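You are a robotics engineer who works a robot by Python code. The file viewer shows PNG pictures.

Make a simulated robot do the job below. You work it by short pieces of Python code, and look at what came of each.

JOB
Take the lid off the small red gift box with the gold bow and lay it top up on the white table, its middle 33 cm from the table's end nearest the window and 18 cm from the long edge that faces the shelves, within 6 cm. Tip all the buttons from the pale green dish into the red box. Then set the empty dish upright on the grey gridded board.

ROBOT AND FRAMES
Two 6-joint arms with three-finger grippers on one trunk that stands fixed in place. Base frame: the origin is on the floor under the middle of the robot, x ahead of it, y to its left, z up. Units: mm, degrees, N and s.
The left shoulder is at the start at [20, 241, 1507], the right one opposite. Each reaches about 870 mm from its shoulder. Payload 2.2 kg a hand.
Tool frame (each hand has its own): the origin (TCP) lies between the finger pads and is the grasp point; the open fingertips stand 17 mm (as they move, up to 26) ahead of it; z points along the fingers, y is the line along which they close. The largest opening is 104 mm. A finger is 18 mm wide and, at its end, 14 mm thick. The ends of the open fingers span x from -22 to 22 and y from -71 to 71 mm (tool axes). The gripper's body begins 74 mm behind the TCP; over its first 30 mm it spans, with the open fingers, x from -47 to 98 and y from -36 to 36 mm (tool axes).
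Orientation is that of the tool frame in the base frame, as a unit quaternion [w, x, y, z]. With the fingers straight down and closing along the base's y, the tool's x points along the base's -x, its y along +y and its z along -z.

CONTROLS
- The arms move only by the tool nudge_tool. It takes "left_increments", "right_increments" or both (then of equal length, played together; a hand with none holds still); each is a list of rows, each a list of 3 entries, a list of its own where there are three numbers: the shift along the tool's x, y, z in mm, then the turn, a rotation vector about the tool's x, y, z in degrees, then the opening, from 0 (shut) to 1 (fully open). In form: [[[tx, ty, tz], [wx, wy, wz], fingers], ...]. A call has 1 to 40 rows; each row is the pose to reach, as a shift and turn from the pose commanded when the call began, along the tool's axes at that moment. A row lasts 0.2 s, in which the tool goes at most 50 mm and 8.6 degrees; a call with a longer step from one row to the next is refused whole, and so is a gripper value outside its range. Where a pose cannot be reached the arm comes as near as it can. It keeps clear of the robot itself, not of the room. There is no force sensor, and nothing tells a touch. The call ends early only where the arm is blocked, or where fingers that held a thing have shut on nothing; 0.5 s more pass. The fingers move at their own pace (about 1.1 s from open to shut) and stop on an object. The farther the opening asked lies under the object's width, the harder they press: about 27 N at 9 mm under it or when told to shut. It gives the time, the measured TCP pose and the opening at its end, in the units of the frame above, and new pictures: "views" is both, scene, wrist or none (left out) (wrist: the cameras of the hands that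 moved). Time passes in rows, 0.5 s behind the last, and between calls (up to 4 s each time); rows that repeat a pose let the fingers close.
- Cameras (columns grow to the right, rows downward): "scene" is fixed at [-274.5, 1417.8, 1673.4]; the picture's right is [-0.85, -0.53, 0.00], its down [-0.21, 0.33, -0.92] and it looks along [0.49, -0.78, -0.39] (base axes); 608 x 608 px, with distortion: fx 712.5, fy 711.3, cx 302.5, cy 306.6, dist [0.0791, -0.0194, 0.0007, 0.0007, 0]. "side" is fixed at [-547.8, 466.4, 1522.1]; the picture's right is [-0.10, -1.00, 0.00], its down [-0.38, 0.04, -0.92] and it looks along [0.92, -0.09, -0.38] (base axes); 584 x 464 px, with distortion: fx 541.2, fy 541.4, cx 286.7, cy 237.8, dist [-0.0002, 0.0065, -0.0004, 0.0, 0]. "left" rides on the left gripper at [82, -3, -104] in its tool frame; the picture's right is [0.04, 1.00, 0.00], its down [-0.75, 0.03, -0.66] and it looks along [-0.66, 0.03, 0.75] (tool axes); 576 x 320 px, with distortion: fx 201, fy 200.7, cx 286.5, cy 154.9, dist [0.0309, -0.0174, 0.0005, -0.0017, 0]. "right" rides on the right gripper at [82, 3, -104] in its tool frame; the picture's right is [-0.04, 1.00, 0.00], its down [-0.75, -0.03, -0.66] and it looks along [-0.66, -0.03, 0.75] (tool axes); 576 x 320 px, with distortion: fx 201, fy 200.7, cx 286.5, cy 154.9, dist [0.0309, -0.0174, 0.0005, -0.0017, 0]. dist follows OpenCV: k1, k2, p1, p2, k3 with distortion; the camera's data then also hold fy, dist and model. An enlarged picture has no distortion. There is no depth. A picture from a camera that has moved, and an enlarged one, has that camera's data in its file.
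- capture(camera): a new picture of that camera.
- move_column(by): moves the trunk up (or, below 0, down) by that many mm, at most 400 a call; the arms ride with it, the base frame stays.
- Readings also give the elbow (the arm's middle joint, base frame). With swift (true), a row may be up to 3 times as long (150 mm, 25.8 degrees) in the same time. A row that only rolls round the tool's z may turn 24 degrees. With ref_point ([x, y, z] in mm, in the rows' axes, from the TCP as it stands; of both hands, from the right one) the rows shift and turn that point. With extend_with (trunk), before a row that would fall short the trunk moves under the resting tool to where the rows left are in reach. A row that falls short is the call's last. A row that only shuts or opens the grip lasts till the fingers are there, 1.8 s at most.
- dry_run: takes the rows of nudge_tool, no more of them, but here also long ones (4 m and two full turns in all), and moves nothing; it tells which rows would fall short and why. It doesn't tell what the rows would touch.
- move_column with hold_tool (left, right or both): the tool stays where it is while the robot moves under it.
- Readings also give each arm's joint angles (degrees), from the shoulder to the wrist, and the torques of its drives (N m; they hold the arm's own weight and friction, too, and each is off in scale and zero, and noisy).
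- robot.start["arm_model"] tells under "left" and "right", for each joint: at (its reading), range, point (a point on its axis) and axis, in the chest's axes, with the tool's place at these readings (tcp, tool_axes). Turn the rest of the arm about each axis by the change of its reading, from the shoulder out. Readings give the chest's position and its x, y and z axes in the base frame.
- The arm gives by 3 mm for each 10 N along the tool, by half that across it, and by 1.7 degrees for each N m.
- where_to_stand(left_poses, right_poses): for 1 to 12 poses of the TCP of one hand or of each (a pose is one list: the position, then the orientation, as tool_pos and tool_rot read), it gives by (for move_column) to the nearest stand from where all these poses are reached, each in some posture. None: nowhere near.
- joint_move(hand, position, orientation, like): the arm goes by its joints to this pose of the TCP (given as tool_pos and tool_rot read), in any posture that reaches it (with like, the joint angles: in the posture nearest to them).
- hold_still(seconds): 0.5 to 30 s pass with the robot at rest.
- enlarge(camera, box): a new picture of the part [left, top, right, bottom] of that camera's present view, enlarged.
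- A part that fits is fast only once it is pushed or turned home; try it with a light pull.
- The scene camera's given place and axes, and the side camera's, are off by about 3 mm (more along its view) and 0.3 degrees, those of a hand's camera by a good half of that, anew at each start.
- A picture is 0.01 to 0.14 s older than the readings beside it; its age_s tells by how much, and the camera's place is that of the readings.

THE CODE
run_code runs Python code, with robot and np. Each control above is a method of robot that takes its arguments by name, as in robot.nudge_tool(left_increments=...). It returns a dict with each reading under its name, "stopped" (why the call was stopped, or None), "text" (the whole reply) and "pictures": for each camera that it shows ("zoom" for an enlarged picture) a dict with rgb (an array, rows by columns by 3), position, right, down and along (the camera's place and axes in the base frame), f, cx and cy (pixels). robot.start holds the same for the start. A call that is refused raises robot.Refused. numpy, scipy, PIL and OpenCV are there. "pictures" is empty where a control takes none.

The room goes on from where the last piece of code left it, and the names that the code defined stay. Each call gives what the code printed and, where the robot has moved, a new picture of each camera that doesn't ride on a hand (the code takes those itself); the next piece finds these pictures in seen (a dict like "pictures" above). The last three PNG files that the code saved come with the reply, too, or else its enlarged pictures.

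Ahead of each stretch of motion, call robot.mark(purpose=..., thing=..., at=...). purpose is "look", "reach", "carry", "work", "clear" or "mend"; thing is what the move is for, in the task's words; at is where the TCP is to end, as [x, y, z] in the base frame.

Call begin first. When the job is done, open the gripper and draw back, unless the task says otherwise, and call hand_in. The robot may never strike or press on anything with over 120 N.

Request:
begin()

```text
The code runs in /workdir/runs/start0.
time: 0.0
left_tool_pos: [344.4, 516.8, 1453.5]
left_tool_rot: [0.0, 0.0, 1.0, 0.0]
left_gripper_width: 103.9
left_joint angles: [9.4, 110.8, 0.0, 104.1, 112.4, -94.1, 13.2]
left_joint torques: [8.19, 14.98, -0.35, -2.35, -0.11, -0.02, -0.03]
left_elbow: [30.9, 560.4, 1631.4]
right_tool_pos: [515.0, -241.6, 1116.5]
right_tool_rot: [0.0, 0.001, 1.0, -0.001]
right_gripper_width: 103.9
right_joint angles: [29.4, 0.0, 0.0, 85.7, 0.0, -115.1, 0.0]
right_joint torques: [19.0, 0.22, -0.38, 7.79, 0.11, -0.11, 0.04]
right_elbow: [214.7, -241.1, 1222.9]
trunk travel left (down, up): [-698.0, 43.0]
chest position: [0.3, 1.5, 1506.9]
chest axes: [[1.0, 0.0, -0.0008], [0.0, 1.0, -0.0002], [0.0008, 0.0002, 1.0]]
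at 0 s; pictures: scene, side
```

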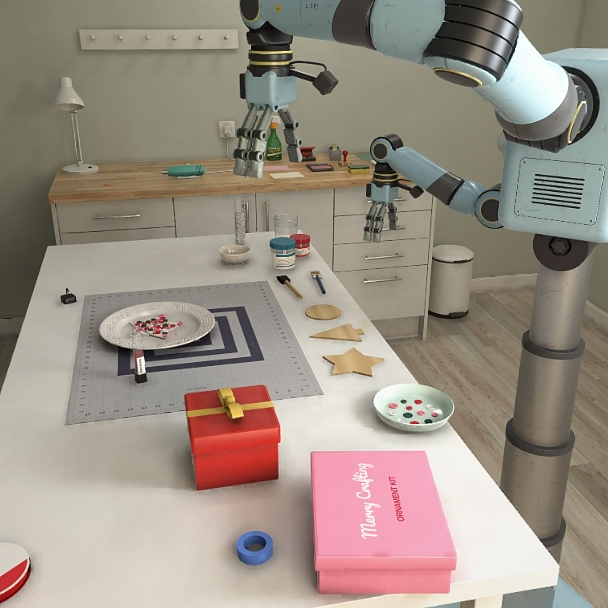

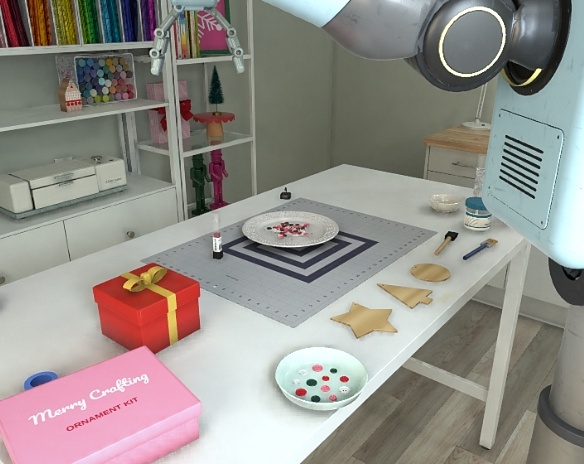

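```python
import json
from PIL import Image
print(robot.start.keys())
print(json.dumps(robot.start['arm_model'],default=lambda o:np.array(o).tolist()))
P={}
for c in ['scene','side','left','right']:
    r=robot.capture(camera=c)
    p=r['pictures'][c]; P[c]=p
    print(c,{k:(v if k!='rgb' else v.shape) for k,v in p.items()})
for c in ['left','right']:
    Image.fromarray(P[c]['rgb']).resize((1152,640),Image.LANCZOS).save(f'{c}.png')
```

```text
dict_keys(['stopped', 'text', 'time', 'left_tool_pos', 'left_tool_rot', 'left_gripper_width', 'left_joint angles', 'left_joint torques', 'left_elbow', 'right_tool_pos', 'right_tool_rot', 'right_gripper_width', 'right_joint angles', 'right_joint torques', 'right_elbow', 'trunk travel left (down, up)', 'chest position', 'chest axes', 'pictures', 'arm_model'])
{"left": {"at": [9.39, 110.81, 0.0, 104.15, 112.37, -94.13, 13.24], "range": [[-66.0, 170.0], [-23.0, 147.0], [0.0, 0.0], [2.0, 144.0], [-164.0, 164.0], [-115.0, 115.0], [-172.0, 172.0]], "point": [[19.5, 169.9, 0.3], [19.5, 240.9, 0.3], [13.5, 337.1, 36.4], [29.6, 561.7, 125.6], [133.7, 566.1, 144.6], [342.8, 516.9, 160.2], [342.8, 516.9, 105.2]], "axis": [[0.0, -1.0, -0.0002], [0.9866, 0.0, 0.1634], [0.0, 0.0, 0.0], [0.1528, 0.3555, -0.9221], [-0.9708, 0.2285, -0.0727], [-0.2291, -0.9734, -0.0004], [-0.0008, -0.0002, 1.0]], "slides": [false, false, false, false, false, false, false], "tcp": [342.9, 516.9, -51.9], "tool_axes": [[-1.0, 0.0001, -0.0008], [0.0001, 1.0, 0.0002], [0.0008, 0.0002, -1.0]]}, "right": {"at": [29.42, 0.0, 0.0, 85.71, 0.0, -115.1, 0.0], "range": [[-66.0, 170.0], [-23.0, 147.0], [0.0, 0.0], [2.0, 144.0], [-164.0, 164.0], [-115.0, 115.0], [-172.0, 172.0]], "point": [[19.5, -170.5, 0.2], [19.5, -241.5, 0.2], [70.1, -241.5, -89.5], [214.7, -241.4, -283.7],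 [319.4, -241.4, -268.2], [514.4, -241.4, -176.6], [514.5, -241.4, -231.6]], "axis": [[0.0, -1.0, -0.0002], [-0.8709, 0.0001, -0.4915], [0.0, 0.0, 0.0], [0.0, -1.0, -0.0002], [0.9052, -0.0001, 0.425], [0.0, -1.0, -0.0001], [0.0009, 0.0001, -1.0]], "slides": [false, false, false, false, false, false, false], "tcp": [514.6, -241.4, -388.8], "tool_axes": [[-1.0, 0.0001, -0.0009], [0.0001, 1.0, 0.0001], [0.0009, 0.0001, -1.0]]}}
scene {'position': array([-274.5, 1417.8, 1673.4]), 'right': array([-0.8456, -0.5337,  0.    ]), 'down': array([-0.2077,  0.329 , -0.9212]), 'along': array([ 0.4917, -0.779 , -0.3891]), 'f': 712.5, 'cx': 302.5, 'cy': 306.6, 'fy': 711.3, 'dist': array([ 0.0791, -0.0194,  0.0007,  0.0007,  0.    ]), 'model': 'radial', 'age_s': 0.044, 'rgb': (608, 608, 3)}
side {'position': array([-547.8,  466.4, 1522.1]), 'right': array([-0.0975, -0.9952,  0.    ]), 'down': array([-0.3808,  0.0373, -0.9239]), 'along': array([ 0.9195, -0.0901, -0.3826]), 'f': 541.2, 'cx': 286.7, 'cy': 237.8, 'fy': 541.4, 'dist': array([-0.0002,  0.0065, -0.0004,  0.    ,  0.    ]), 'model': 'radial', 'age_s': 0.077, 'rgb': (464, 584, 3)}
left {'position': array([ 261.4,  512.8, 1556.7]), 'right': array([-3.890e-02,  9.992e-01,  7.000e-04]), 'down': array([0.7547, 0.0289, 0.6553]), 'along': array([ 0.6548,  0.0261, -0.7553]), 'f': 201.0, 'cx': 286.5, 'cy': 154.9, 'fy': 200.7, 'dist': array([ 0.0309, -0.0174,  0.0005, -0.0017,  0.    ]), 'model': 'radial', 'age_s': 0.025, 'rgb': (320, 576, 3)}
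right {'position': array([ 434.8, -238.1, 1219.4]), 'right': array([4.060e-02, 9.992e-01, 7.000e-04]), 'down': array([ 0.7535, -0.031 ,  0.6567]), 'along': array([ 0.6562, -0.0262, -0.7541]), 'f': 201.0, 'cx': 286.5, 'cy': 154.9, 'fy': 200.7, 'dist': array([ 0.0309, -0.0174,  0.0005, -0.0017,  0.    ]), 'model': 'radial', 'age_s': 0.044, 'rgb': (320, 576, 3)}
at 0 s; pictures: left.png, right.png
```

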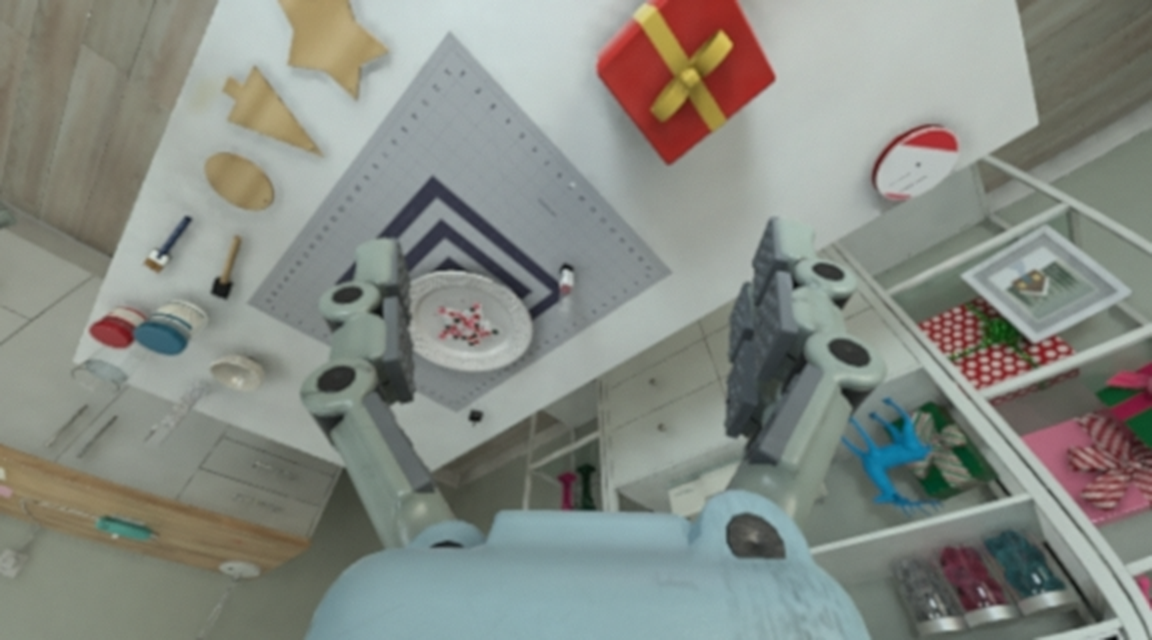

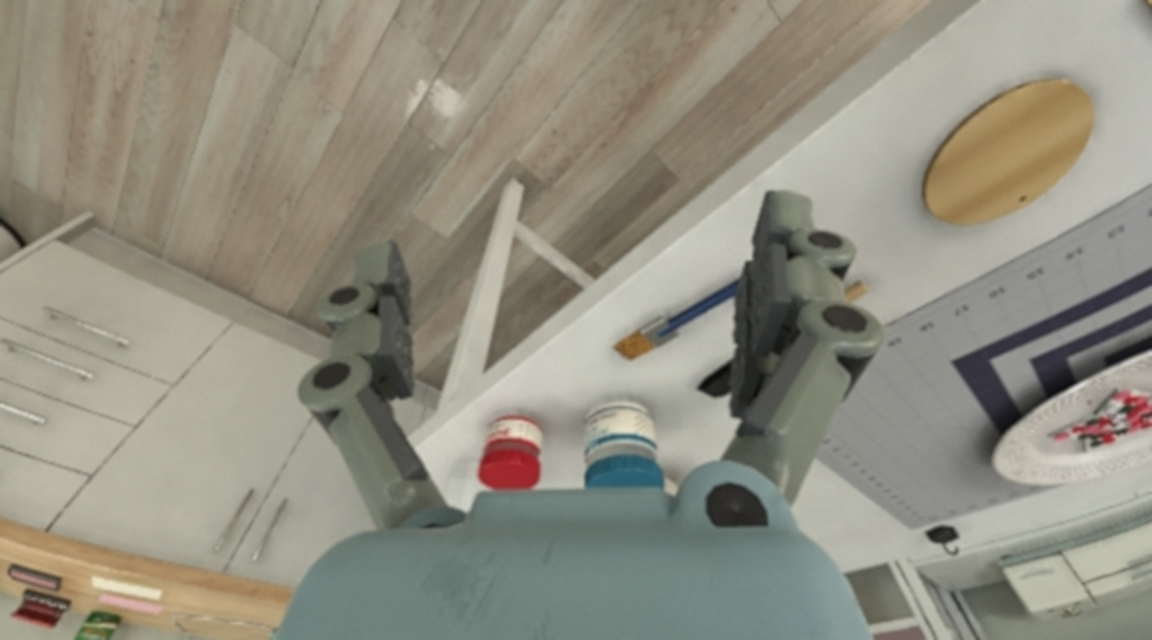

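```python
import cv2
Z={}
def zoom(cam,box,name):
    r=robot.enlarge(camera=cam,box=box)
    p=r['pictures']['zoom']; Z[name]=p
    Image.fromarray(p['rgb']).save(name+'.png')
    print(name,{k:(v if k!='rgb' else v.shape) for k,v in p.items()})
    return p
zoom('scene',[170,370,300,500],'box_sc')
zoom('side',[80,245,210,375],'box_sd')
zoom('left',[285,0,405,100],'box_l');
```

```text
box_sc {'position': array([-274.5, 1417.8, 1673.4]), 'right': array([-0.8456, -0.5337,  0.    ]), 'down': array([-0.2077,  0.329 , -0.9212]), 'along': array([ 0.4917, -0.779 , -0.3891]), 'f': 3341.2, 'cx': 619.6, 'cy': -296.0, 'age_s': 0.044, 'rgb': (608, 608, 3)}
box_sd {'position': array([-547.8,  466.4, 1522.1]), 'right': array([-0.0975, -0.9952,  0.    ]), 'down': array([-0.3808,  0.0373, -0.9239]), 'along': array([ 0.9195, -0.0901, -0.3826]), 'f': 1924.2, 'cx': 795.8, 'cy': -25.7, 'age_s': 0.077, 'rgb': (462, 584, 3)}
box_l {'position': array([ 261.4,  512.8, 1556.7]), 'right': array([-3.890e-02,  9.992e-01,  7.000e-04]), 'down': array([0.7547, 0.0289, 0.6553]), 'along': array([ 0.6548,  0.0261, -0.7553]), 'f': 649.9, 'cx': 100.0, 'cy': 496.3, 'age_s': 0.025, 'rgb': (320, 576, 3)}
at 0 s; pictures: box_sc.png, box_sd.png, box_l.png
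```

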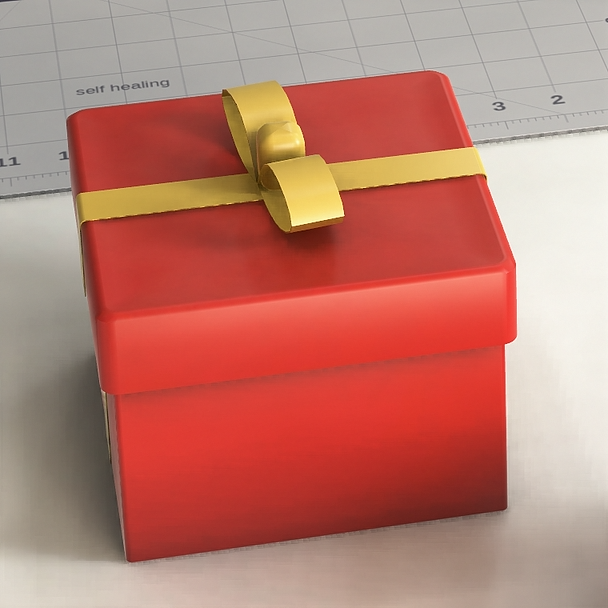

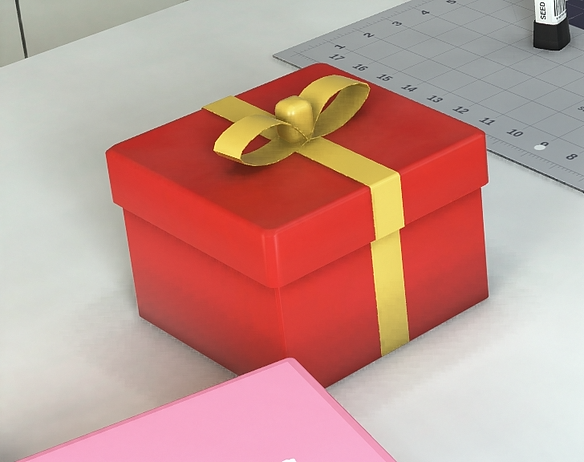

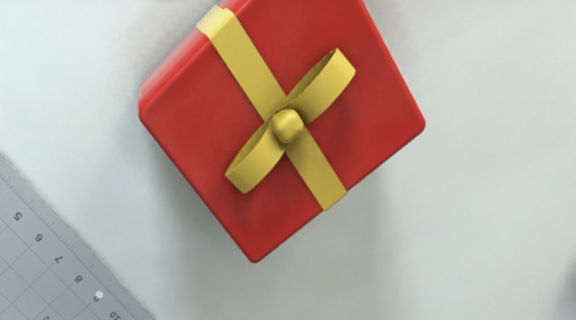

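```python
def ray(p,uv):
    u,v=uv
    fy=p.get('fy',p['f'])
    if 'dist' in p:
        K=np.array([[p['f'],0,p['cx']],[0,fy,p['cy']],[0,0,1.]])
        x,y=cv2.undistortPoints(np.array([[[u,v]]],float),K,np.array(p['dist'],float))[0,0]
    else:
        x=(u-p['cx'])/p['f'];y=(v-p['cy'])/fy
    d=x*np.array(p['right'])+y*np.array(p['down'])+np.array(p['along'])
    return np.array(p['position'],float),d/np.linalg.norm(d)
def tri(*obs):
    A=np.zeros((3,3));b=np.zeros(3);rs=[]
    for p,uv in obs:
        o,d=ray(p,uv);M=np.eye(3)-np.outer(d,d);A+=M;b+=M@o;rs.append((o,M))
    X=np.linalg.solve(A,b)
    return X.round(1),[round(float(np.linalg.norm(M@(X-o))),1) for o,M in rs]
def onz(p,uv,z):
    o,d=ray(p,uv);return o+d*(z-o[2])/d[2]
def proj(p,X):
    X=np.atleast_2d(np.array(X,float))-p['position']
    x=X@p['right'];y=X@p['down'];z=X@p['along']
    x=x/z;y=y/z
    if 'dist' in p:
        k1,k2,p1,p2,k3=p['dist'];r2=x*x+y*y;k=1+k1*r2+k2*r2**2+k3*r2**3
        x,y=x*k+2*p1*x*y+p2*(r2+2*x*x),y*k+p1*(r2+2*y*y)+2*p2*x*y
    return np.c_[p['f']*x+p['cx'],p.get('fy',p['f'])*y+p['cy']]
np.set_printoptions(suppress=True,precision=2)
# lid top corners
print('A',tri((Z['box_sc'],(68,112)),(Z['box_sd'],(322,63)),(Z['box_l'],(254,263))))
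print('B',tri((Z['box_sc'],(443,71)),(Z['box_sd'],(486,133)),(Z['box_l'],(139,113))))
print('C',tri((Z['box_sc'],(514,263)),(Z['box_sd'],(270,234))))
print('D',tri((Z['box_sc'],(99,316)),(Z['box_sd'],(106,150)),(Z['box_l'],(427,125))))
print('knot top',tri((Z['box_sc'],(281,128)),(Z['box_sd'],(293,100)),(Z['box_l'],(287,124))))
print('bottom D',tri((Z['box_sc'],(128,561)),(Z['box_sd'],(139,316))))
zoom('scene',[362,360,466,464],'dish_sc')
zoom('side',[266,335,376,423],'dish_sd')
zoom('scene',[50,220,350,520],'board_sc');
```

```text
A (array([ 449. ,  636.5, 1067.9]), [5.1, 3.6, 2.8])
B (array([ 352.1,  540.9, 1068.8]), [4.6, 3.6, 2.5])
C (array([ 260.6,  633.9, 1067.6]), [3.5, 3.5])
D (array([ 352.2,  732.5, 1069.2]), [5.2, 4.2, 3.1])
knot top (array([ 351.5,  635.5, 1091.9]), [5.1, 2.6, 3.2])
bottom D (array([356. , 726.5, 967.9]), [3.5, 3.5])
dish_sc {'position': array([-274.5, 1417.8, 1673.4]), 'right': array([-0.85, -0.53,  0.  ]), 'down': array([-0.21,  0.33, -0.92]), 'along': array([ 0.49, -0.78, -0.39]), 'f': 4177.8, 'cx': -346.7, 'cy': -312.1, 'age_s': 0.044, 'rgb': (608, 608, 3)}
dish_sd {'position': array([-547.8,  466.4, 1522.1]), 'right': array([-0.1, -1. ,  0. ]), 'down': array([-0.38,  0.04, -0.92]), 'along': array([ 0.92, -0.09, -0.38]), 'f': 2841.9, 'cx': 111.7, 'cy': -510.4, 'age_s': 0.077, 'rgb': (462, 584, 3)}
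board_sc {'position': array([-274.5, 1417.8, 1673.4]), 'right': array([-0.85, -0.53,  0.  ]), 'down': array([-0.21,  0.33, -0.92]), 'along': array([ 0.49, -0.78, -0.39]), 'f': 1450.2, 'cx': 510.2, 'cy': 176.2, 'age_s': 0.044, 'rgb': (608, 608, 3)}
at 0 s; pictures: dish_sc.png, dish_sd.png, board_sc.png
```

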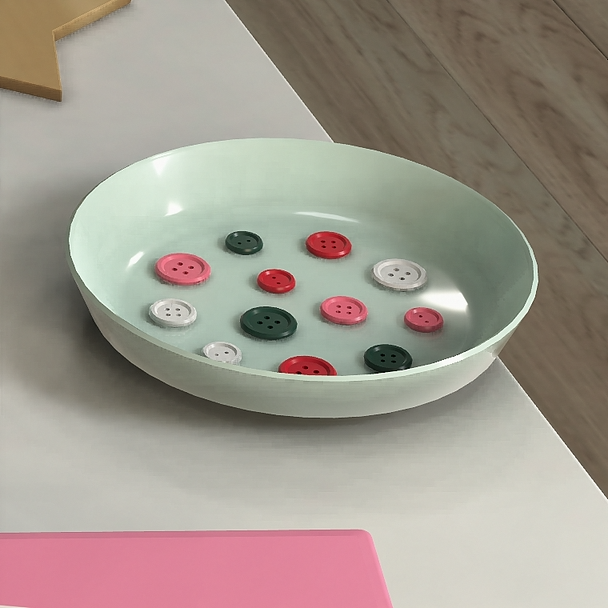

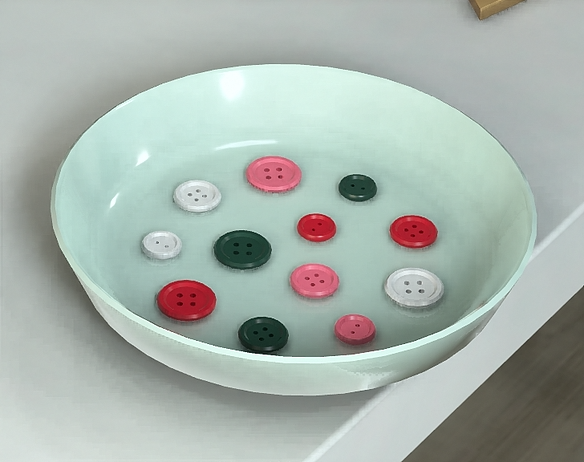

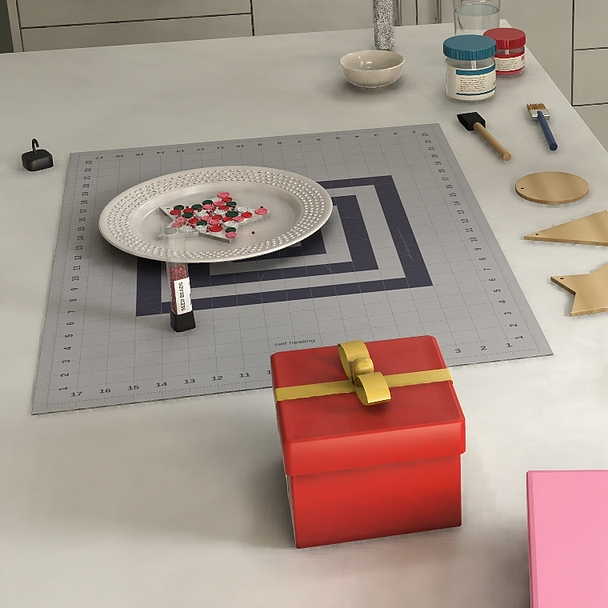

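```python
zoom('side',[130,150,450,404],'board_sd')
zoom('left',[100,0,360,210],'board_l')
zoom('left',[400,0,576,130],'corner_l');
```

```text
board_sd {'position': array([-547.8,  466.4, 1522.1]), 'right': array([-0.1, -1. ,  0. ]), 'down': array([-0.38,  0.04, -0.92]), 'along': array([ 0.92, -0.09, -0.38]), 'f': 984.7, 'cx': 285.9, 'cy': 159.5, 'age_s': 0.077, 'rgb': (462, 584, 3)}
board_l {'position': array([ 261.4,  512.8, 1556.7]), 'right': array([-0.04,  1.  ,  0.  ]), 'down': array([0.75, 0.03, 0.66]), 'along': array([ 0.65,  0.03, -0.76]), 'f': 308.6, 'cx': 372.9, 'cy': 235.6, 'age_s': 0.025, 'rgb': (320, 576, 3)}
corner_l {'position': array([ 261.4,  512.8, 1556.7]), 'right': array([-0.04,  1.  ,  0.  ]), 'down': array([0.75, 0.03, 0.66]), 'along': array([ 0.65,  0.03, -0.76]), 'f': 441.3, 'cx': -174.1, 'cy': 374.3, 'age_s': 0.025, 'rgb': (320, 576, 3)}
at 0 s; pictures: board_sd.png, board_l.png, corner_l.png
```

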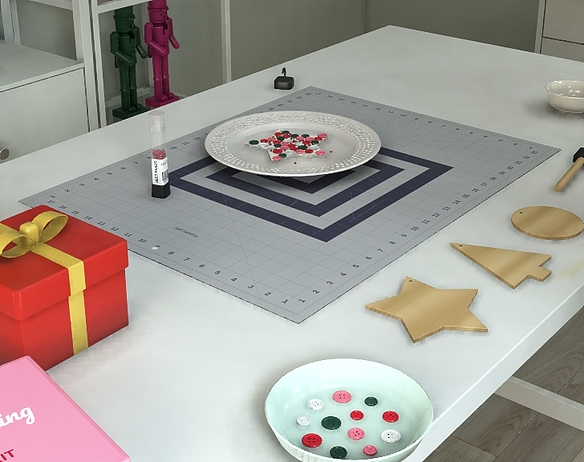

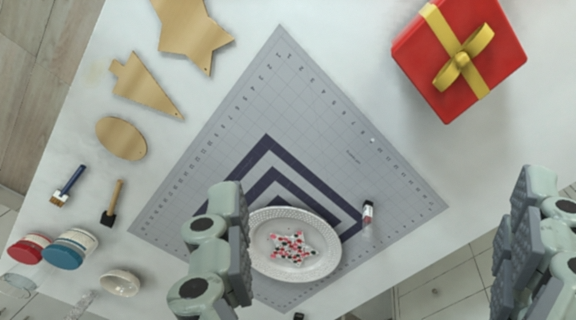

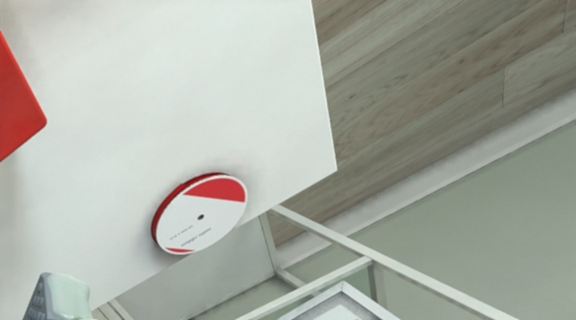

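```python
zoom('scene',[290,320,578,608],'pink_sc')
zoom('side',[0,240,282,464],'pink_sd')
zoom('scene',[0,330,278,608],'end_sc');
```

```text
pink_sc {'position': array([-274.5, 1417.8, 1673.4]), 'right': array([-0.85, -0.53,  0.  ]), 'down': array([-0.21,  0.33, -0.92]), 'along': array([ 0.49, -0.78, -0.39]), 'f': 1521.1, 'cx': 26.6, 'cy': -28.0, 'age_s': 0.044, 'rgb': (608, 608, 3)}
pink_sd {'position': array([-547.8,  466.4, 1522.1]), 'right': array([-0.1, -1. ,  0. ]), 'down': array([-0.38,  0.04, -0.92]), 'along': array([ 0.92, -0.09, -0.38]), 'f': 1116.4, 'cx': 592.3, 'cy': -4.7, 'age_s': 0.077, 'rgb': (462, 584, 3)}
end_sc {'position': array([-274.5, 1417.8, 1673.4]), 'right': array([-0.85, -0.53,  0.  ]), 'down': array([-0.21,  0.33, -0.92]), 'along': array([ 0.49, -0.78, -0.39]), 'f': 1577.5, 'cx': 661.5, 'cy': -51.2, 'age_s': 0.044, 'rgb': (608, 608, 3)}
at 0 s; pictures: pink_sc.png, pink_sd.png, end_sc.png
```

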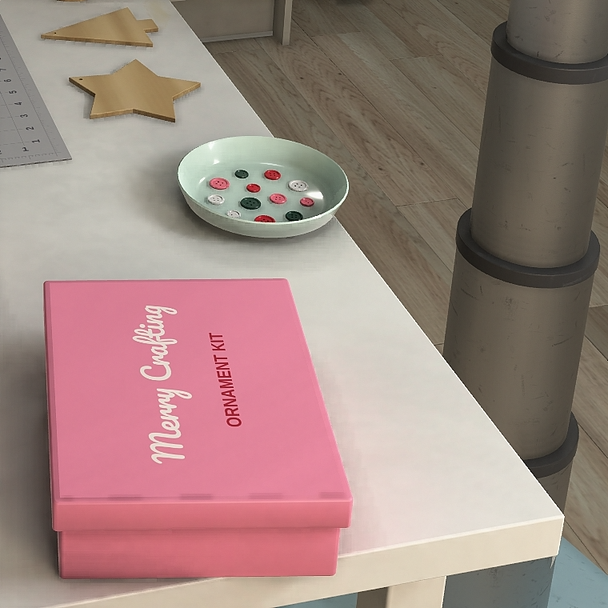

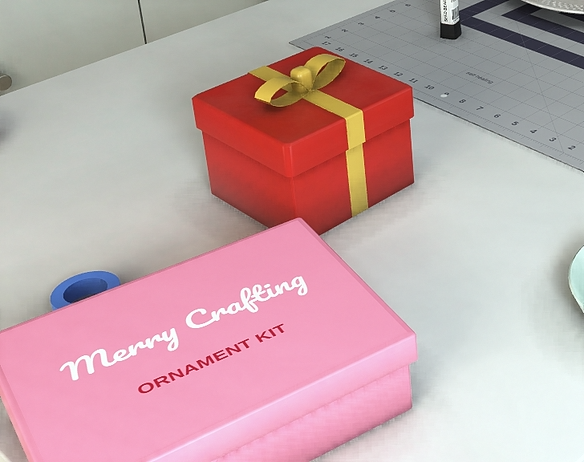

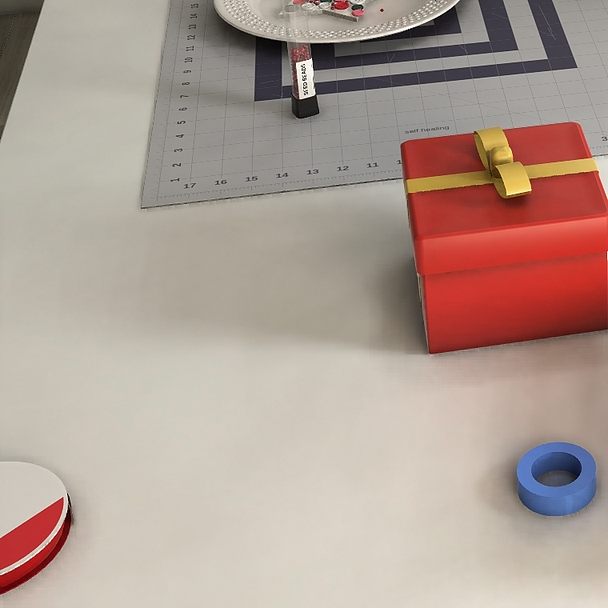

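```python
from scipy.optimize import least_squares
from scipy.spatial.transform import Rotation as Rot
Z['scene']=P['scene'];Z['side']=P['side'];Z['left']=P['left'];Z['right']=P['right']
def camof(n):
    if n in('scene','side','left','right'):return n
    return {'sc':'scene','sd':'side','l':'left','r':'right'}[n.split('_')[-1]]
obs={
'A':[('box_sc',(68,112)),('box_sd',(322,63)),('box_l',(254,263))],
'B':[('box_sc',(443,71)),('box_sd',(486,133)),('box_l',(139,113))],
'D':[('box_sc',(99,316)),('box_sd',(106,150)),('box_l',(427,125))],
'Db':[('box_sc',(128,561)),('box_sd',(139,316))],
'm1':[('board_sc',(553.5,354.5)),('board_sd',(299,323)),('board_l',(280,24))],
'm2':[('board_sc',(31,414)),('board_sd',(18,202)),('board_l',(450,208))],
'm3':[('board_sc',(70,153)),('board_sd',(311,86)),('board_l',(287,314))],
'm4':[('board_sc',(439,123)),('board_sd',(561,149)),('board_l',(127,231))],
'b1':[('dish_sc',(183,267)),('dish_sd',(274,173))],
'b2':[('dish_sc',(399,273)),('dish_sd',(414,286))],
'b3':[('dish_sc',(268,321)),('dish_sd',(242,247))],
'b4':[('dish_sc',(329,243)),('dish_sd',(413,230))],
'q1':[('board_sc',(430,286)),('board_sd',(327,242)),('board_l',(267,133))],
'q2':[('board_sc',(135,316)),('board_l',(373,220))][:1]+[],
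'pk1':[('pink_sc',(44,281)),('pink_sd',(300,217))],
'pk2':[('pink_sc',(288,279)),('pink_sd',(416,333))],
'tc':[('scene',(47,246)),('board_sd',(388,25))],
'star':[('pink_sc',(81,79)),('board_sd',(411,281)),('board_l',(206,69))],
'disc':[('board_sc',(523,188)),('board_sd',(531,210)),('right',(511.3,99))],
}
obs={k:v for k,v in obs.items() if len(v)>1}
cams=['scene','side','left','right']
def corr(p,d):
    q=dict(p);Rc=np.c_[p['right'],p['down'],p['along']]
    Rn=Rc@Rot.from_rotvec(np.radians(d[3:])).as_matrix()
    q['position']=np.array(p['position'])+Rc@d[:3]
    q['right'],q['down'],q['along']=Rn.T
    return q
names=list(obs)
X0=np.array([tri(*[(Z[n],uv) for n,uv in obs[k]])[0] for k in names])
def res(x):
    D=x[:24].reshape(4,6);X=x[25:].reshape(-1,3);zt=x[24];r=[]
    for i,k in enumerate(names):
        for n,uv in obs[k]:
            q=corr(Z[n],D[cams.index(camof(n))])
            s=max(0.8,Z[n]['f']/1200) *(2 if k in 'ABD' else 1)
            r+=list((proj(q,X[i])[0]-uv)/s)
        if k in('m1','m2','m3','m4','q1'): r.append((X[i,2]-zt-2)/0.7)
        if k in('Db','tc'): r.append((X[i,2]-zt)/0.7)
    for j in range(4):
        s=1 if j<2 else .6
        r+=list(D[j,:3]/(np.array([2.5,2.5,4])*s))+list(D[j,3:]/(0.25*s))
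    return np.array(r)
s=least_squares(res,np.r_[np.zeros(24),968,X0.ravel()])
CD=dict(zip(cams,s.x[:24].reshape(4,6)));print(CD,s.x[24],s.cost)
for k,X in zip(names,s.x[25:].reshape(-1,3)):print(k,X)
ZT=s.x[24]
C={n:corr(Z[n],CD[camof(n)]) for n in Z}
c1=onz(C['corner_l'],(337,170),ZT);c1b=onz(C['corner_l'],(311,0),ZT);c0=onz(C['pink_sc'],(564,516),ZT);c2=onz(C['board_sd'],(388,25),ZT)
print(c1,c1b,c0,c2,onz(C['corner_l'],(95,307),ZT),onz(C['pink_sc'],(170,0),ZT),onz(C['end_sc'],(0,138),ZT),onz(C['pink_sd'],(0,95),ZT))
```

```text
{'scene': array([ 1.19, -0.74,  0.14, -0.23,  0.17, -0.11]), 'side': array([-0.78, -1.37,  1.3 ,  0.01, -0.18,  0.22]), 'left': array([ 0.51, -0.85, -0.2 ,  0.08, -0.01,  0.08]), 'right': array([-0.37,  0.4 ,  1.32, -0.02, -0.04,  0.02])} 971.556716889624 15.826159394873718
A [ 444.57  637.88 1069.16]
B [ 348.25  542.87 1069.93]
D [ 348.17  733.78 1070.72]
Db [348.44 729.61 971.83]
m1 [331.16 371.2  973.38]
m2 [670.12 709.36 973.12]
m3 [1107.95  266.28  973.64]
m4 [770.87 -70.64 973.88]
b1 [194.69 346.37 978.6 ]
b2 [134.65 313.25 978.98]
b3 [158.2  361.72 978.91]
b4 [160.91 308.39 979.15]
q1 [510.37 317.96 973.32]
pk1 [ 205.81  624.21 1034.45]
pk2 [  57.19  527.92 1035.94]
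tc [1515.7    46.5   971.72]
star [399.07 237.85 977.52]
disc [564.58  46.18 975.13]
[ 404.51 1160.59  971.56] [ 247.81 1004.93  971.56] [-164.41  589.45  971.56] [1518.85   46.52  971.56] [613.14 944.84 971.56] [419.08   4.29 971.56] [864.34 697.46 971.56] [570.85 997.13 971.56]
at 0 s; pictures: none, as the robot has not moved
```

```python
def zoom(cam,box,name):
    r=robot.enlarge(camera=cam,box=box)
    p=r['pictures']['zoom']; Z[name]=p; C[name]=corr(p,CD[cam])
    Image.fromarray(p['rgb']).save(name+'.png')
    return C[name]
zoom('side',[112,250,182,305],'knot_sd')
zoom('scene',[205,378,257,430],'knot_sc')
zoom('scene',[205,55,335,185],'grip_sc');
```

```text
at 0 s; pictures: knot_sd.png, knot_sc.png, grip_sc.png
```

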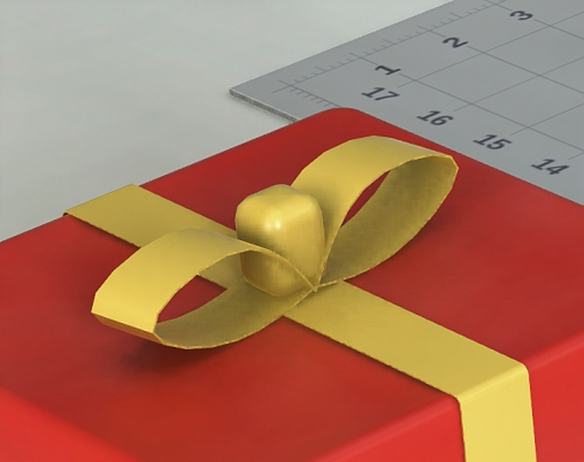

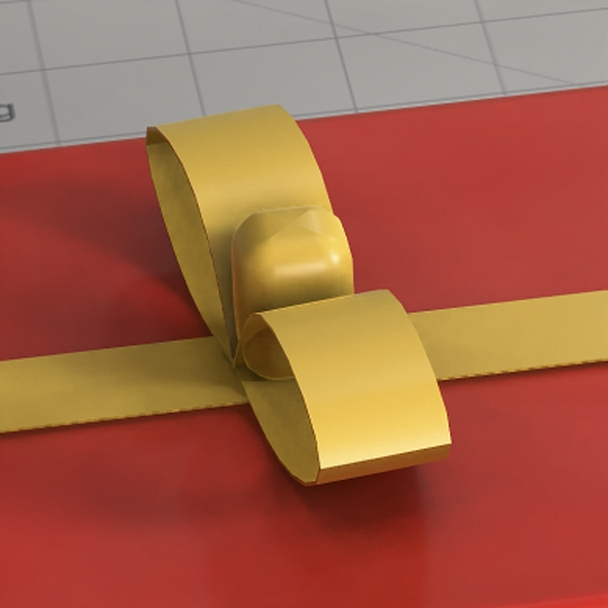

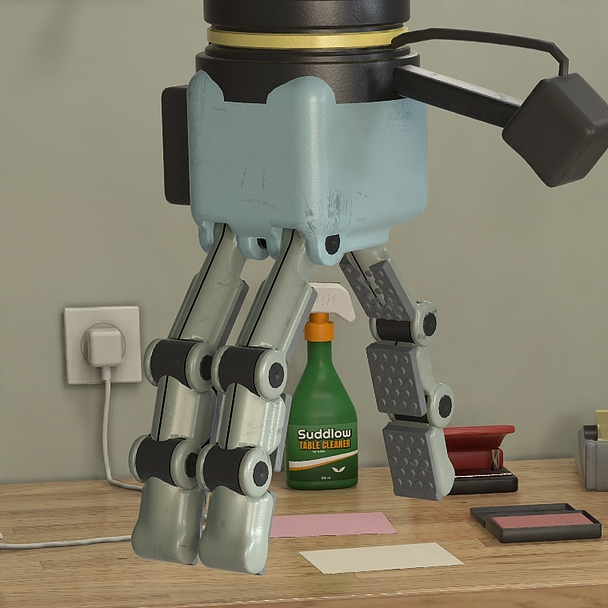

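```python
zoom('left',[300,12,396,65],'knot_l')
zoom('side',[135,0,265,103],'grip_sd')
zoom('scene',[340,150,440,250],'gripr_sc');
```

```text
at 0 s; pictures: knot_l.png, grip_sd.png, gripr_sc.png
```

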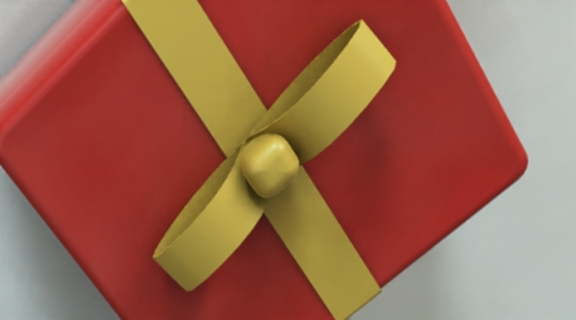

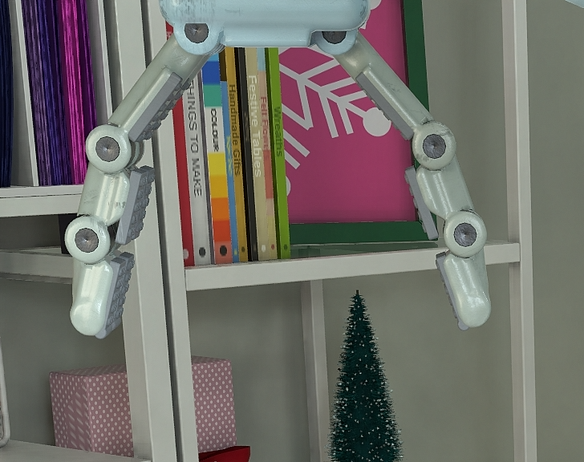

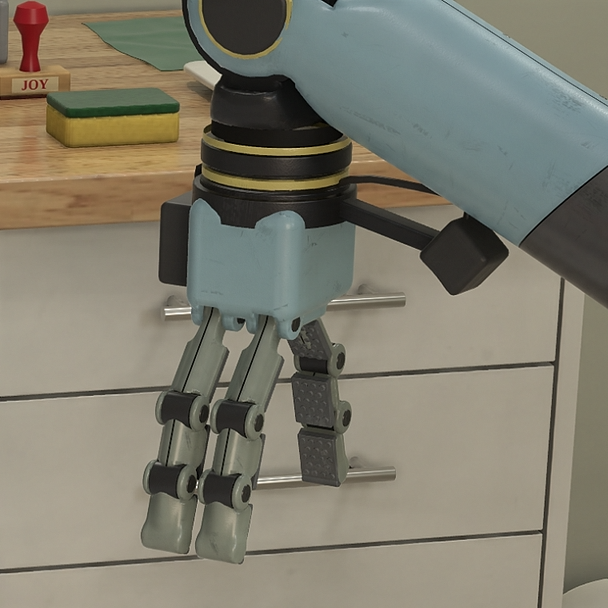

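```python
print('knot top',tri((C['knot_sc'],(291,220)),(C['knot_sd'],(279,196)),(C['knot_l'],(270,168))))
print('knot base near side',onz(C['knot_sd'],(317,291),1071),onz(C['knot_sc'],(232,365),1071))
print('loop ends',tri((C['knot_sc'],(319,470)),(C['knot_sd'],(92,312)),(C['knot_l'],(396,63))),tri((C['knot_sc'],(451,443)),(C['knot_sd'],(154,334)),(C['knot_l'],(361,19))))
print(tri((C['knot_sc'],(280,104)),(C['knot_sd'],(452,157)),(C['knot_l'],(153,257))))
# dish rim
rim_sc=[(67,245),(80,205),(120,170),(180,148),(265,138),(340,143),(420,163),(490,201),(530,245),(538,275),(525,315),(480,352),(400,376),(320,381),(240,372),(160,347),(100,308),(75,275)]
rim_sd=[(51,212),(62,165),(110,113),(190,76),(280,64),(370,74),(450,107),(510,157),(537,225),(520,275),(470,320),(390,352),(300,362),(210,352),(130,318),(75,270)]
def circ(x,n=720):
    t=np.linspace(0,2*np.pi,n);return np.c_[x[0]+x[3]*np.cos(t),x[1]+x[3]*np.sin(t),np.full(n,x[2])]
def cres(x):
    r=[]
    for p,pts in((C['dish_sc'],rim_sc),(C['dish_sd'],rim_sd)):
        for uv in pts:
            X=onz(p,uv,x[2]);r.append(np.hypot(*(X[:2]-x[:2]))-x[3])
    return r
s=least_squares(cres,[163,345,1000,72]);print('rim',s.x,np.abs(s.fun).max());RIM=s.x
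# plate
pl_sc=[(98,222),(130,187),(215,165),(300,176),(333,208),(300,243),(215,263),(130,252)]
pl_sd=[(205,143),(230,121),(292,111),(355,121),(381,143),(355,167),(292,177),(230,167)]
def cres2(x):
    r=[]
    for p,pts in((C['board_sc'],pl_sc),(C['board_sd'],pl_sd)):
        for uv in pts:
            X=onz(p,uv,x[2]);r.append(np.hypot(*(X[:2]-x[:2]))-x[3])
    return r
s=least_squares(cres2,[800,345,1000,120]);print('plate',s.x,np.abs(s.fun).max())
print('tube',onz(C['board_sc'],(183,325),973),'reel',onz(C['corner_l'],(201,216),990),'tape',onz(C['end_sc'],(556,467),990))
print('pink',onz(C['pink_sc'],(52,500),1035),onz(C['pink_sc'],(352,500),1035))
def Rq(R):
    q=Rot.from_matrix(R).as_quat();return [q[3],q[0],q[1],q[2]]
def qR(q):return Rot.from_quat([q[1],q[2],q[3],q[0]]).as_matrix()
R0=np.diag([-1.,1,-1])
def Rz(a):return Rot.from_euler('z',a,degrees=True).as_matrix()
def Ry(a):return Rot.from_euler('y',a,degrees=True).as_matrix()
def Rx(a):return Rot.from_euler('x',a,degrees=True).as_matrix()
def ori(yaw,tilt):return Rz(yaw)@Ry(-tilt)@R0
for t in (0,10,20,25,30,35):
    r=robot.where_to_stand(left_poses=[[510,800,1025]+Rq(ori(48,t))]);print(t,r['text'])
```

```text
knot top (array([ 349. ,  637.2, 1092.9]), [0.6, 0.6, 1.0])
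knot base near side [ 346.42  631.54 1071.  ] [ 356.07  643.48 1071.  ]
loop ends (array([ 318.2,  673.2, 1082.8]), [0.3, 0.3, 0.4]) (array([ 307.1,  658.5, 1082.8]), [0.1, 0.2, 0.2])
(array([ 378.7,  603.5, 1086.2]), [0.7, 1.3, 1.1])
rim [154.92 346.94 996.94  72.99] 1.5888365009128051
plate [796.57 329.28 993.55 130.95] 6.253860336974867
tube [670.02 518.29 973.  ] reel [ 461.24 1008.5   990.  ] tape [192.8  792.02 990.  ]
pink [  84.59  812.59 1035.  ] [ -65.12  717.85 1035.  ]
0 by: None
10 by: None
20 by: None
25 by: None
30 by: -300.0
35 by: -300.0
at 0 s; pictures: scene, side
```

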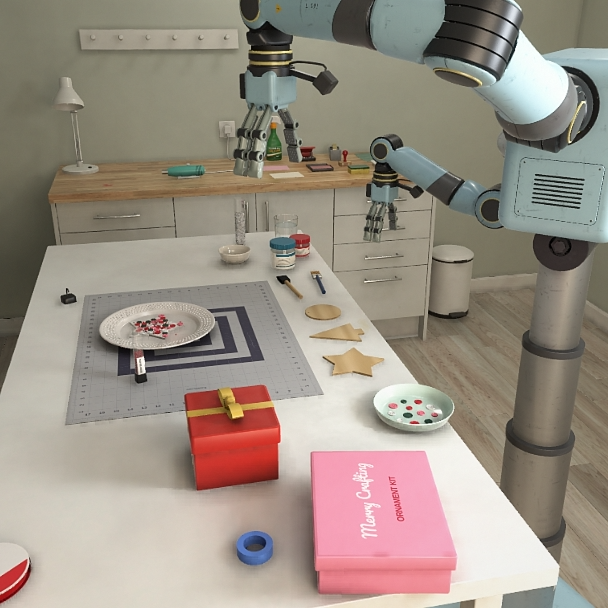

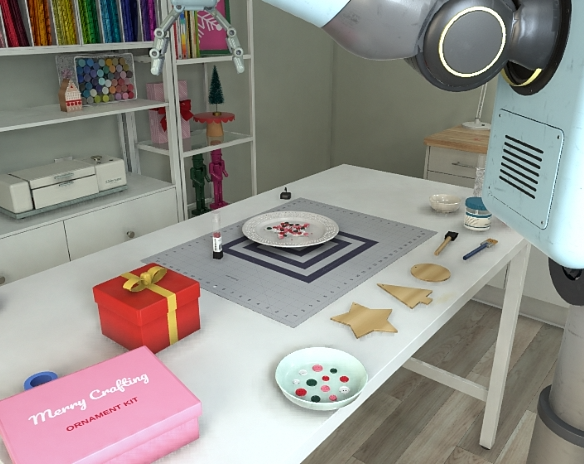

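```python
AM=robot.start['arm_model']
CH0=np.array(robot.start['chest position'])
def fk(q,hand='left',dz=0,full=False):
    m=AM[hand];R=np.eye(3);t=np.zeros(3);pts=[];axs=[]
    for i in range(7):
        a=np.array(m['axis'][i],float);p=np.array(m['point'][i],float)
        pts.append(R@p+t);axs.append(R@a)
        if np.linalg.norm(a)<.5:continue
        Ri=Rot.from_rotvec(a/np.linalg.norm(a)*np.radians(q[i]-m['at'][i])).as_matrix()
        t=t+R@(p-Ri@p);R=R@Ri
    off=CH0+[0,0,dz]
    pos=R@np.array(m['tcp'])+t+off;Rt=R@np.array(m['tool_axes']).T
    if full:return pos,Rt,np.array(pts)+off,np.array(axs)
    return pos,Rt
IDX=[0,1,3,4,5,6]
def ik(pos,R,q0,hand='left',dz=0,it=60):
    q=np.array(q0,float);rg=np.array(AM[hand]['range'])
    for k in range(it):
        p,Rt,pts,axs=fk(q,hand,dz,True)
        e=np.r_[np.array(pos)-p,200*Rot.from_matrix(R@Rt.T).as_rotvec()]
        if np.linalg.norm(e)<.05:break
        J=np.array([np.r_[np.cross(axs[i],p-pts[i]),200*axs[i]] for i in IDX]).T
        d=np.linalg.solve(J.T@J+100*np.eye(6),J.T@e);d=np.degrees(d)
        m=np.abs(d).max()
        if m>20:d*=20/m
        q[IDX]+=d;q=np.clip(q,rg[:,0],rg[:,1])
    return q,np.linalg.norm(e)
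def allik(pos,R,dz,hand='left',n=14):
    rg=np.array(AM[hand]['range']);out=[];rs=np.random.RandomState(0)
    for k in range(n):
        q,e=ik(pos,R,rs.uniform(rg[:,0],rg[:,1]),hand,dz,40)
        if e<1 and not any(np.abs(q-o).max()<3 for o in out):out.append(q)
    return out
Q0=np.array(robot.start['left_joint angles'])
print(fk(Q0))
import time;t0=time.time()
for dz in(-200,-300):
  for yaw,tilt in((135,30),(-45,30),(45,30)):
    print('grasp',dz,yaw,tilt,[(q.round(0),fk(q,'left',dz,True)[2][3].round(0)) for q in allik(np.array([349,637,1083])-18*ori(yaw,tilt)[:,2],ori(yaw,tilt),dz)])
  for tilt in (20,25,30,35):
    R=ori(48,tilt)
    print('place',dz,tilt,[(q.round(0),fk(q,'left',dz,True)[2][3].round(0)) for q in allik(np.array([510,800,1013])-18*R[:,2],R,dz)])
print(time.time()-t0)
print('lid skirt',tri((C['box_sc'],(106,394)),(C['box_sd'],(113,203))),tri((C['box_sc'],(515,341)),(C['box_sd'],(273,287))))
```

```text
(array([ 343.39,  518.48, 1455.11]), array([[-1.,  0.,  0.],
       [ 0.,  1., -0.],
       [-0., -0., -1.]]))
grasp -200 135 30 [(array([-36., 125.,   0.,  88., -76.,  77., -38.]), array([ 162.,  522., 1449.]))]
grasp -200 -45 30 []
grasp -200 45 30 []
place -200 20 []
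place -200 25 [(array([ 55.,  51.,   0.,  32.,  24., -73.,   7.]), array([ 215.,  508., 1207.]))]
place -200 30 [(array([  44.,   53.,    0.,   44., -151.,   71., -167.]), array([ 186.,  516., 1180.])), (array([ 44.,  53.,   0.,  44.,  29., -71.,  13.]), array([ 186.,  516., 1180.]))]
place -200 35 [(array([ 36.,  55.,   0.,  52.,  32., -67.,  19.]), array([ 161.,  523., 1166.])), (array([ -66.,  125.,    0.,   52.,  -41.,   21., -156.]), array([ 212.,  523., 1361.])), (array([-66., 125.,   0.,  52., 139., -21.,  24.]), array([ 212.,  523., 1361.])), (array([  36.,   55.,    0.,   52., -148.,   67., -161.]), array([ 161.,  523., 1166.]))]
grasp -300 135 30 [(array([-24., 127.,   0.,  87., -74.,  89., -43.]), array([ 131.,  517., 1383.])), (array([-24., 127.,   0.,  87., 106., -89., 137.]), array([ 131.,  517., 1383.]))]
grasp -300 -45 30 []
grasp -300 45 30 []
place -300 20 [(array([ 85.,  49.,   0.,  11.,   4., -77.,  -0.]), array([ 247.,  501., 1219.]))]
place -300 25 [(array([ 64.,  52.,   0.,  37.,  19., -84.,   6.]), array([ 223.,  513., 1144.])), (array([ -61.,  128.,    0.,   37.,  -28.,   49., -171.]), array([ 218.,  513., 1284.])), (array([-61., 128.,   0.,  37., 152., -49.,   9.]), array([ 218.,  513., 1284.]))]
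place -300 30 [(array([  54.,   55.,    0.,   48., -155.,   83., -169.]), array([ 197.,  523., 1116.])), (array([ 54.,  55.,   0.,  48.,  25., -83.,  11.]), array([ 198.,  523., 1116.])), (array([ -53.,  125.,    0.,   48.,  -42.,   40., -162.]), array([ 195.,  523., 1303.])), (array([-53., 125.,   0.,  48., 138., -40.,  18.]), array([ 195.,  523., 1303.]))]
place -300 35 [(array([ 45.,  58.,   0.,  56.,  30., -79.,  16.]), array([ 172.,  532., 1100.])), (array([ -47.,  122.,    0.,   56.,  -57.,   33., -151.]), array([ 175.,  532., 1310.])), (array([  45.,   58.,    0.,   56., -150.,   79., -164.]), array([ 172.,  532., 1100.])), (array([-47., 122.,   0.,  56., 123., -33.,  29.]), array([ 175.,  532., 1310.]))]
1.9713964462280273
lid skirt (array([ 348.9,  733.7, 1040.3]), [0.5, 0.5]) (array([ 252.8,  638.9, 1042.4]), [0.4, 0.4])
at 0 s; pictures: none, as the robot has not moved
```

```python
def overlay(name,curves,out,scale=2,p=None):
    p=p or C[name]
    im=cv2.resize(p['rgb'],None,fx=scale,fy=scale,interpolation=cv2.INTER_CUBIC)
    for X,col in curves:
        for u,v in proj(p,X):cv2.circle(im,(int(round((u+.5)*scale)),int(round((v+.5)*scale))),1,col,-1)
    Image.fromarray(im).save(out)
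low_sc=[(103,333),(140,368),(200,398),(300,417),(380,412),(450,391),(495,361)]
low_sd=[(95,307),(140,347),(210,382),(300,395),(390,384),(455,353),(490,318)]
def cres3(x):
    r=[]
    for p,pts in((C['dish_sc'],low_sc),(C['dish_sd'],low_sd)):
        for uv in pts:
            X=onz(p,uv,x[0]);r.append(np.hypot(*(X[:2]-RIM[:2]))-x[1])
    return r
s=least_squares(cres3,[980,60]);print(s.x,s.fun)
cv=[(circ(RIM,90),(255,0,0)),(circ([*RIM[:2],*s.x],90),(0,0,255)),(circ([*RIM[:2],976,52],90),(255,0,255))]
overlay('dish_sc',cv,'o1.png');overlay('dish_sd',cv,'o2.png')
```

```text
[978.92  64.92] [ 0.58  0.67  0.98  0.24 -1.08 -1.27  0.23  0.23 -0.78  0.17  0.05  0.29
 -0.1  -0.22]
at 0 s; pictures: o1.png, o2.png
```

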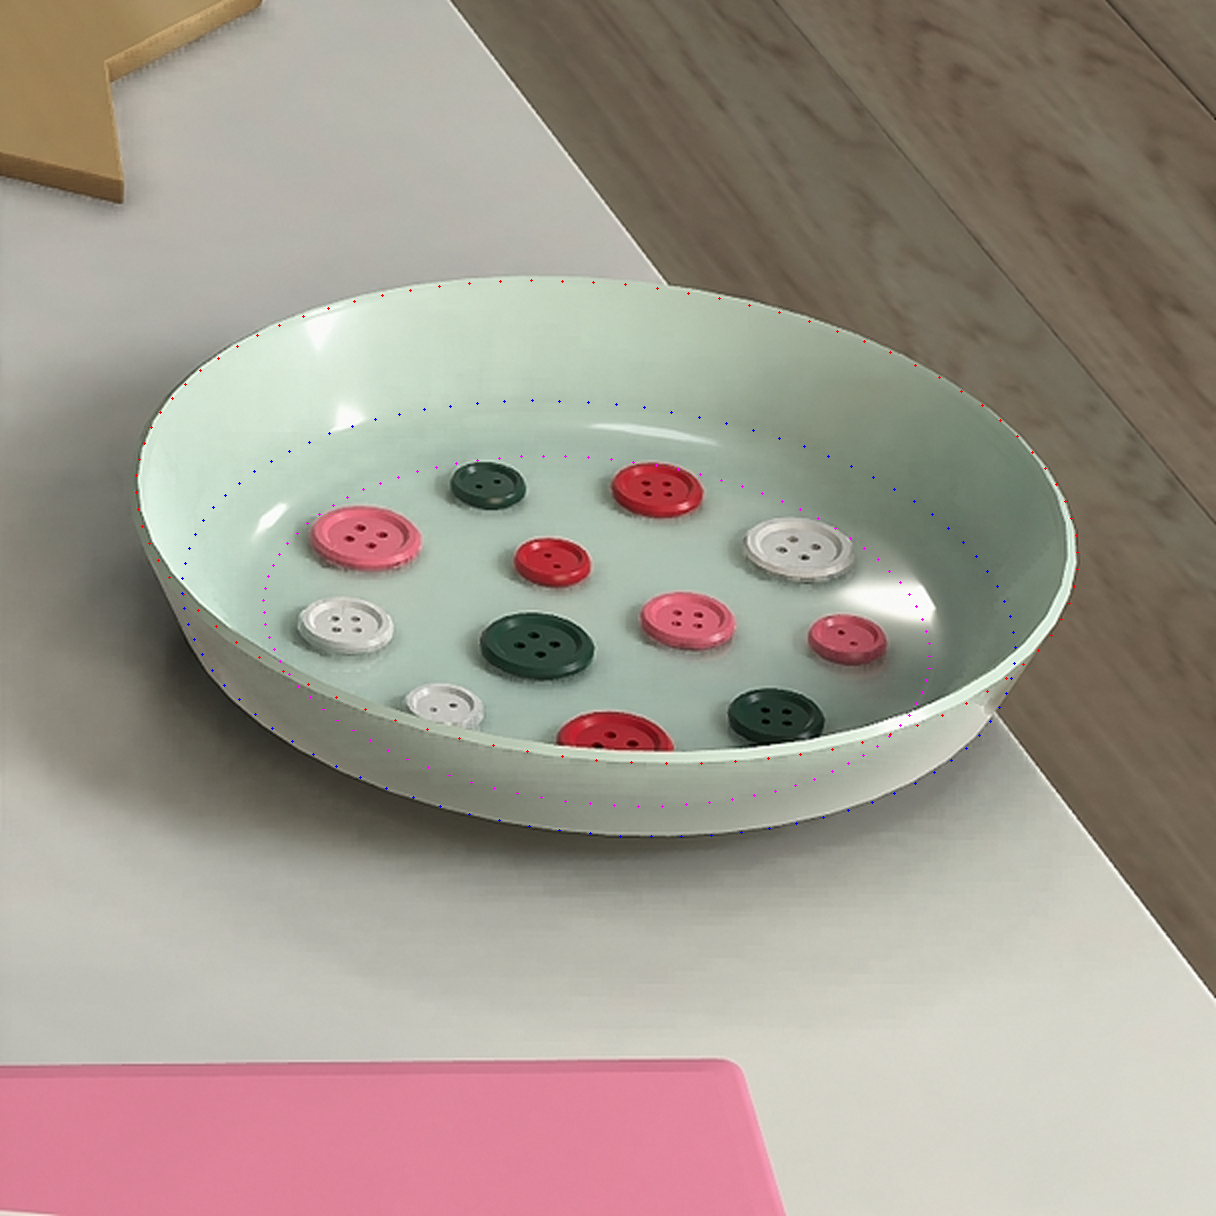

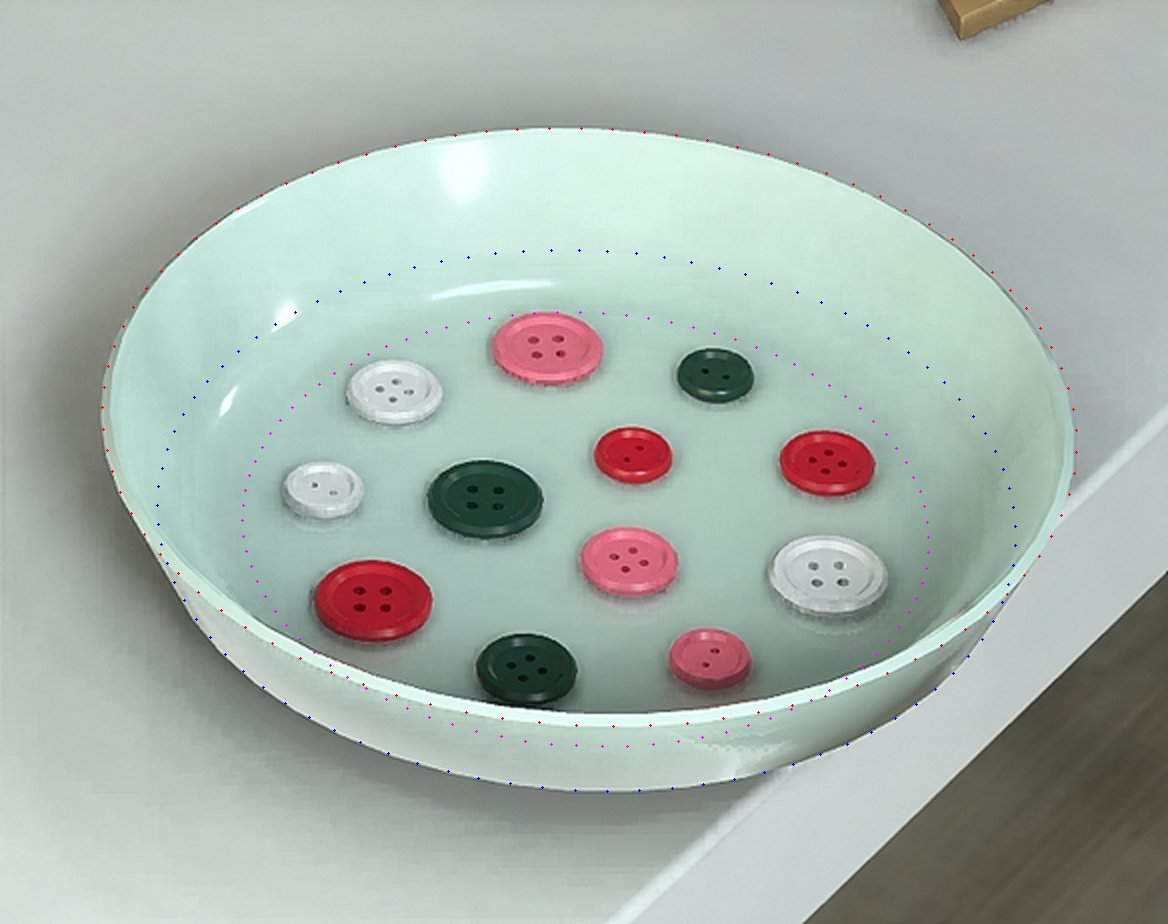

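```python
p,R,pts,axs=fk(np.zeros(7),full=True)
print(p-CH0,R);print(pts-CH0);print(axs)
```

```text
[  19.59  241.04 -871.82] [[-1. -0.  0.]
 [-0.  1.  0.]
 [-0.  0. -1.]]
[[  19.5   169.9     0.3 ]
 [  19.5   240.9     0.3 ]
 [  19.5   240.93 -102.63]
 [  50.02  240.94 -342.9 ]
 [  19.59  241.01 -444.34]
 [  19.59  241.07 -659.72]
 [  19.56  241.05 -714.72]]
[[ 0. -1. -0.]
 [ 1.  0.  0.]
 [ 0.  0.  0.]
 [ 0. -1. -0.]
 [-0. -0.  1.]
 [ 0. -1. -0.]
 [-0. -0.  1.]]
at 0 s; pictures: none, as the robot has not moved
```

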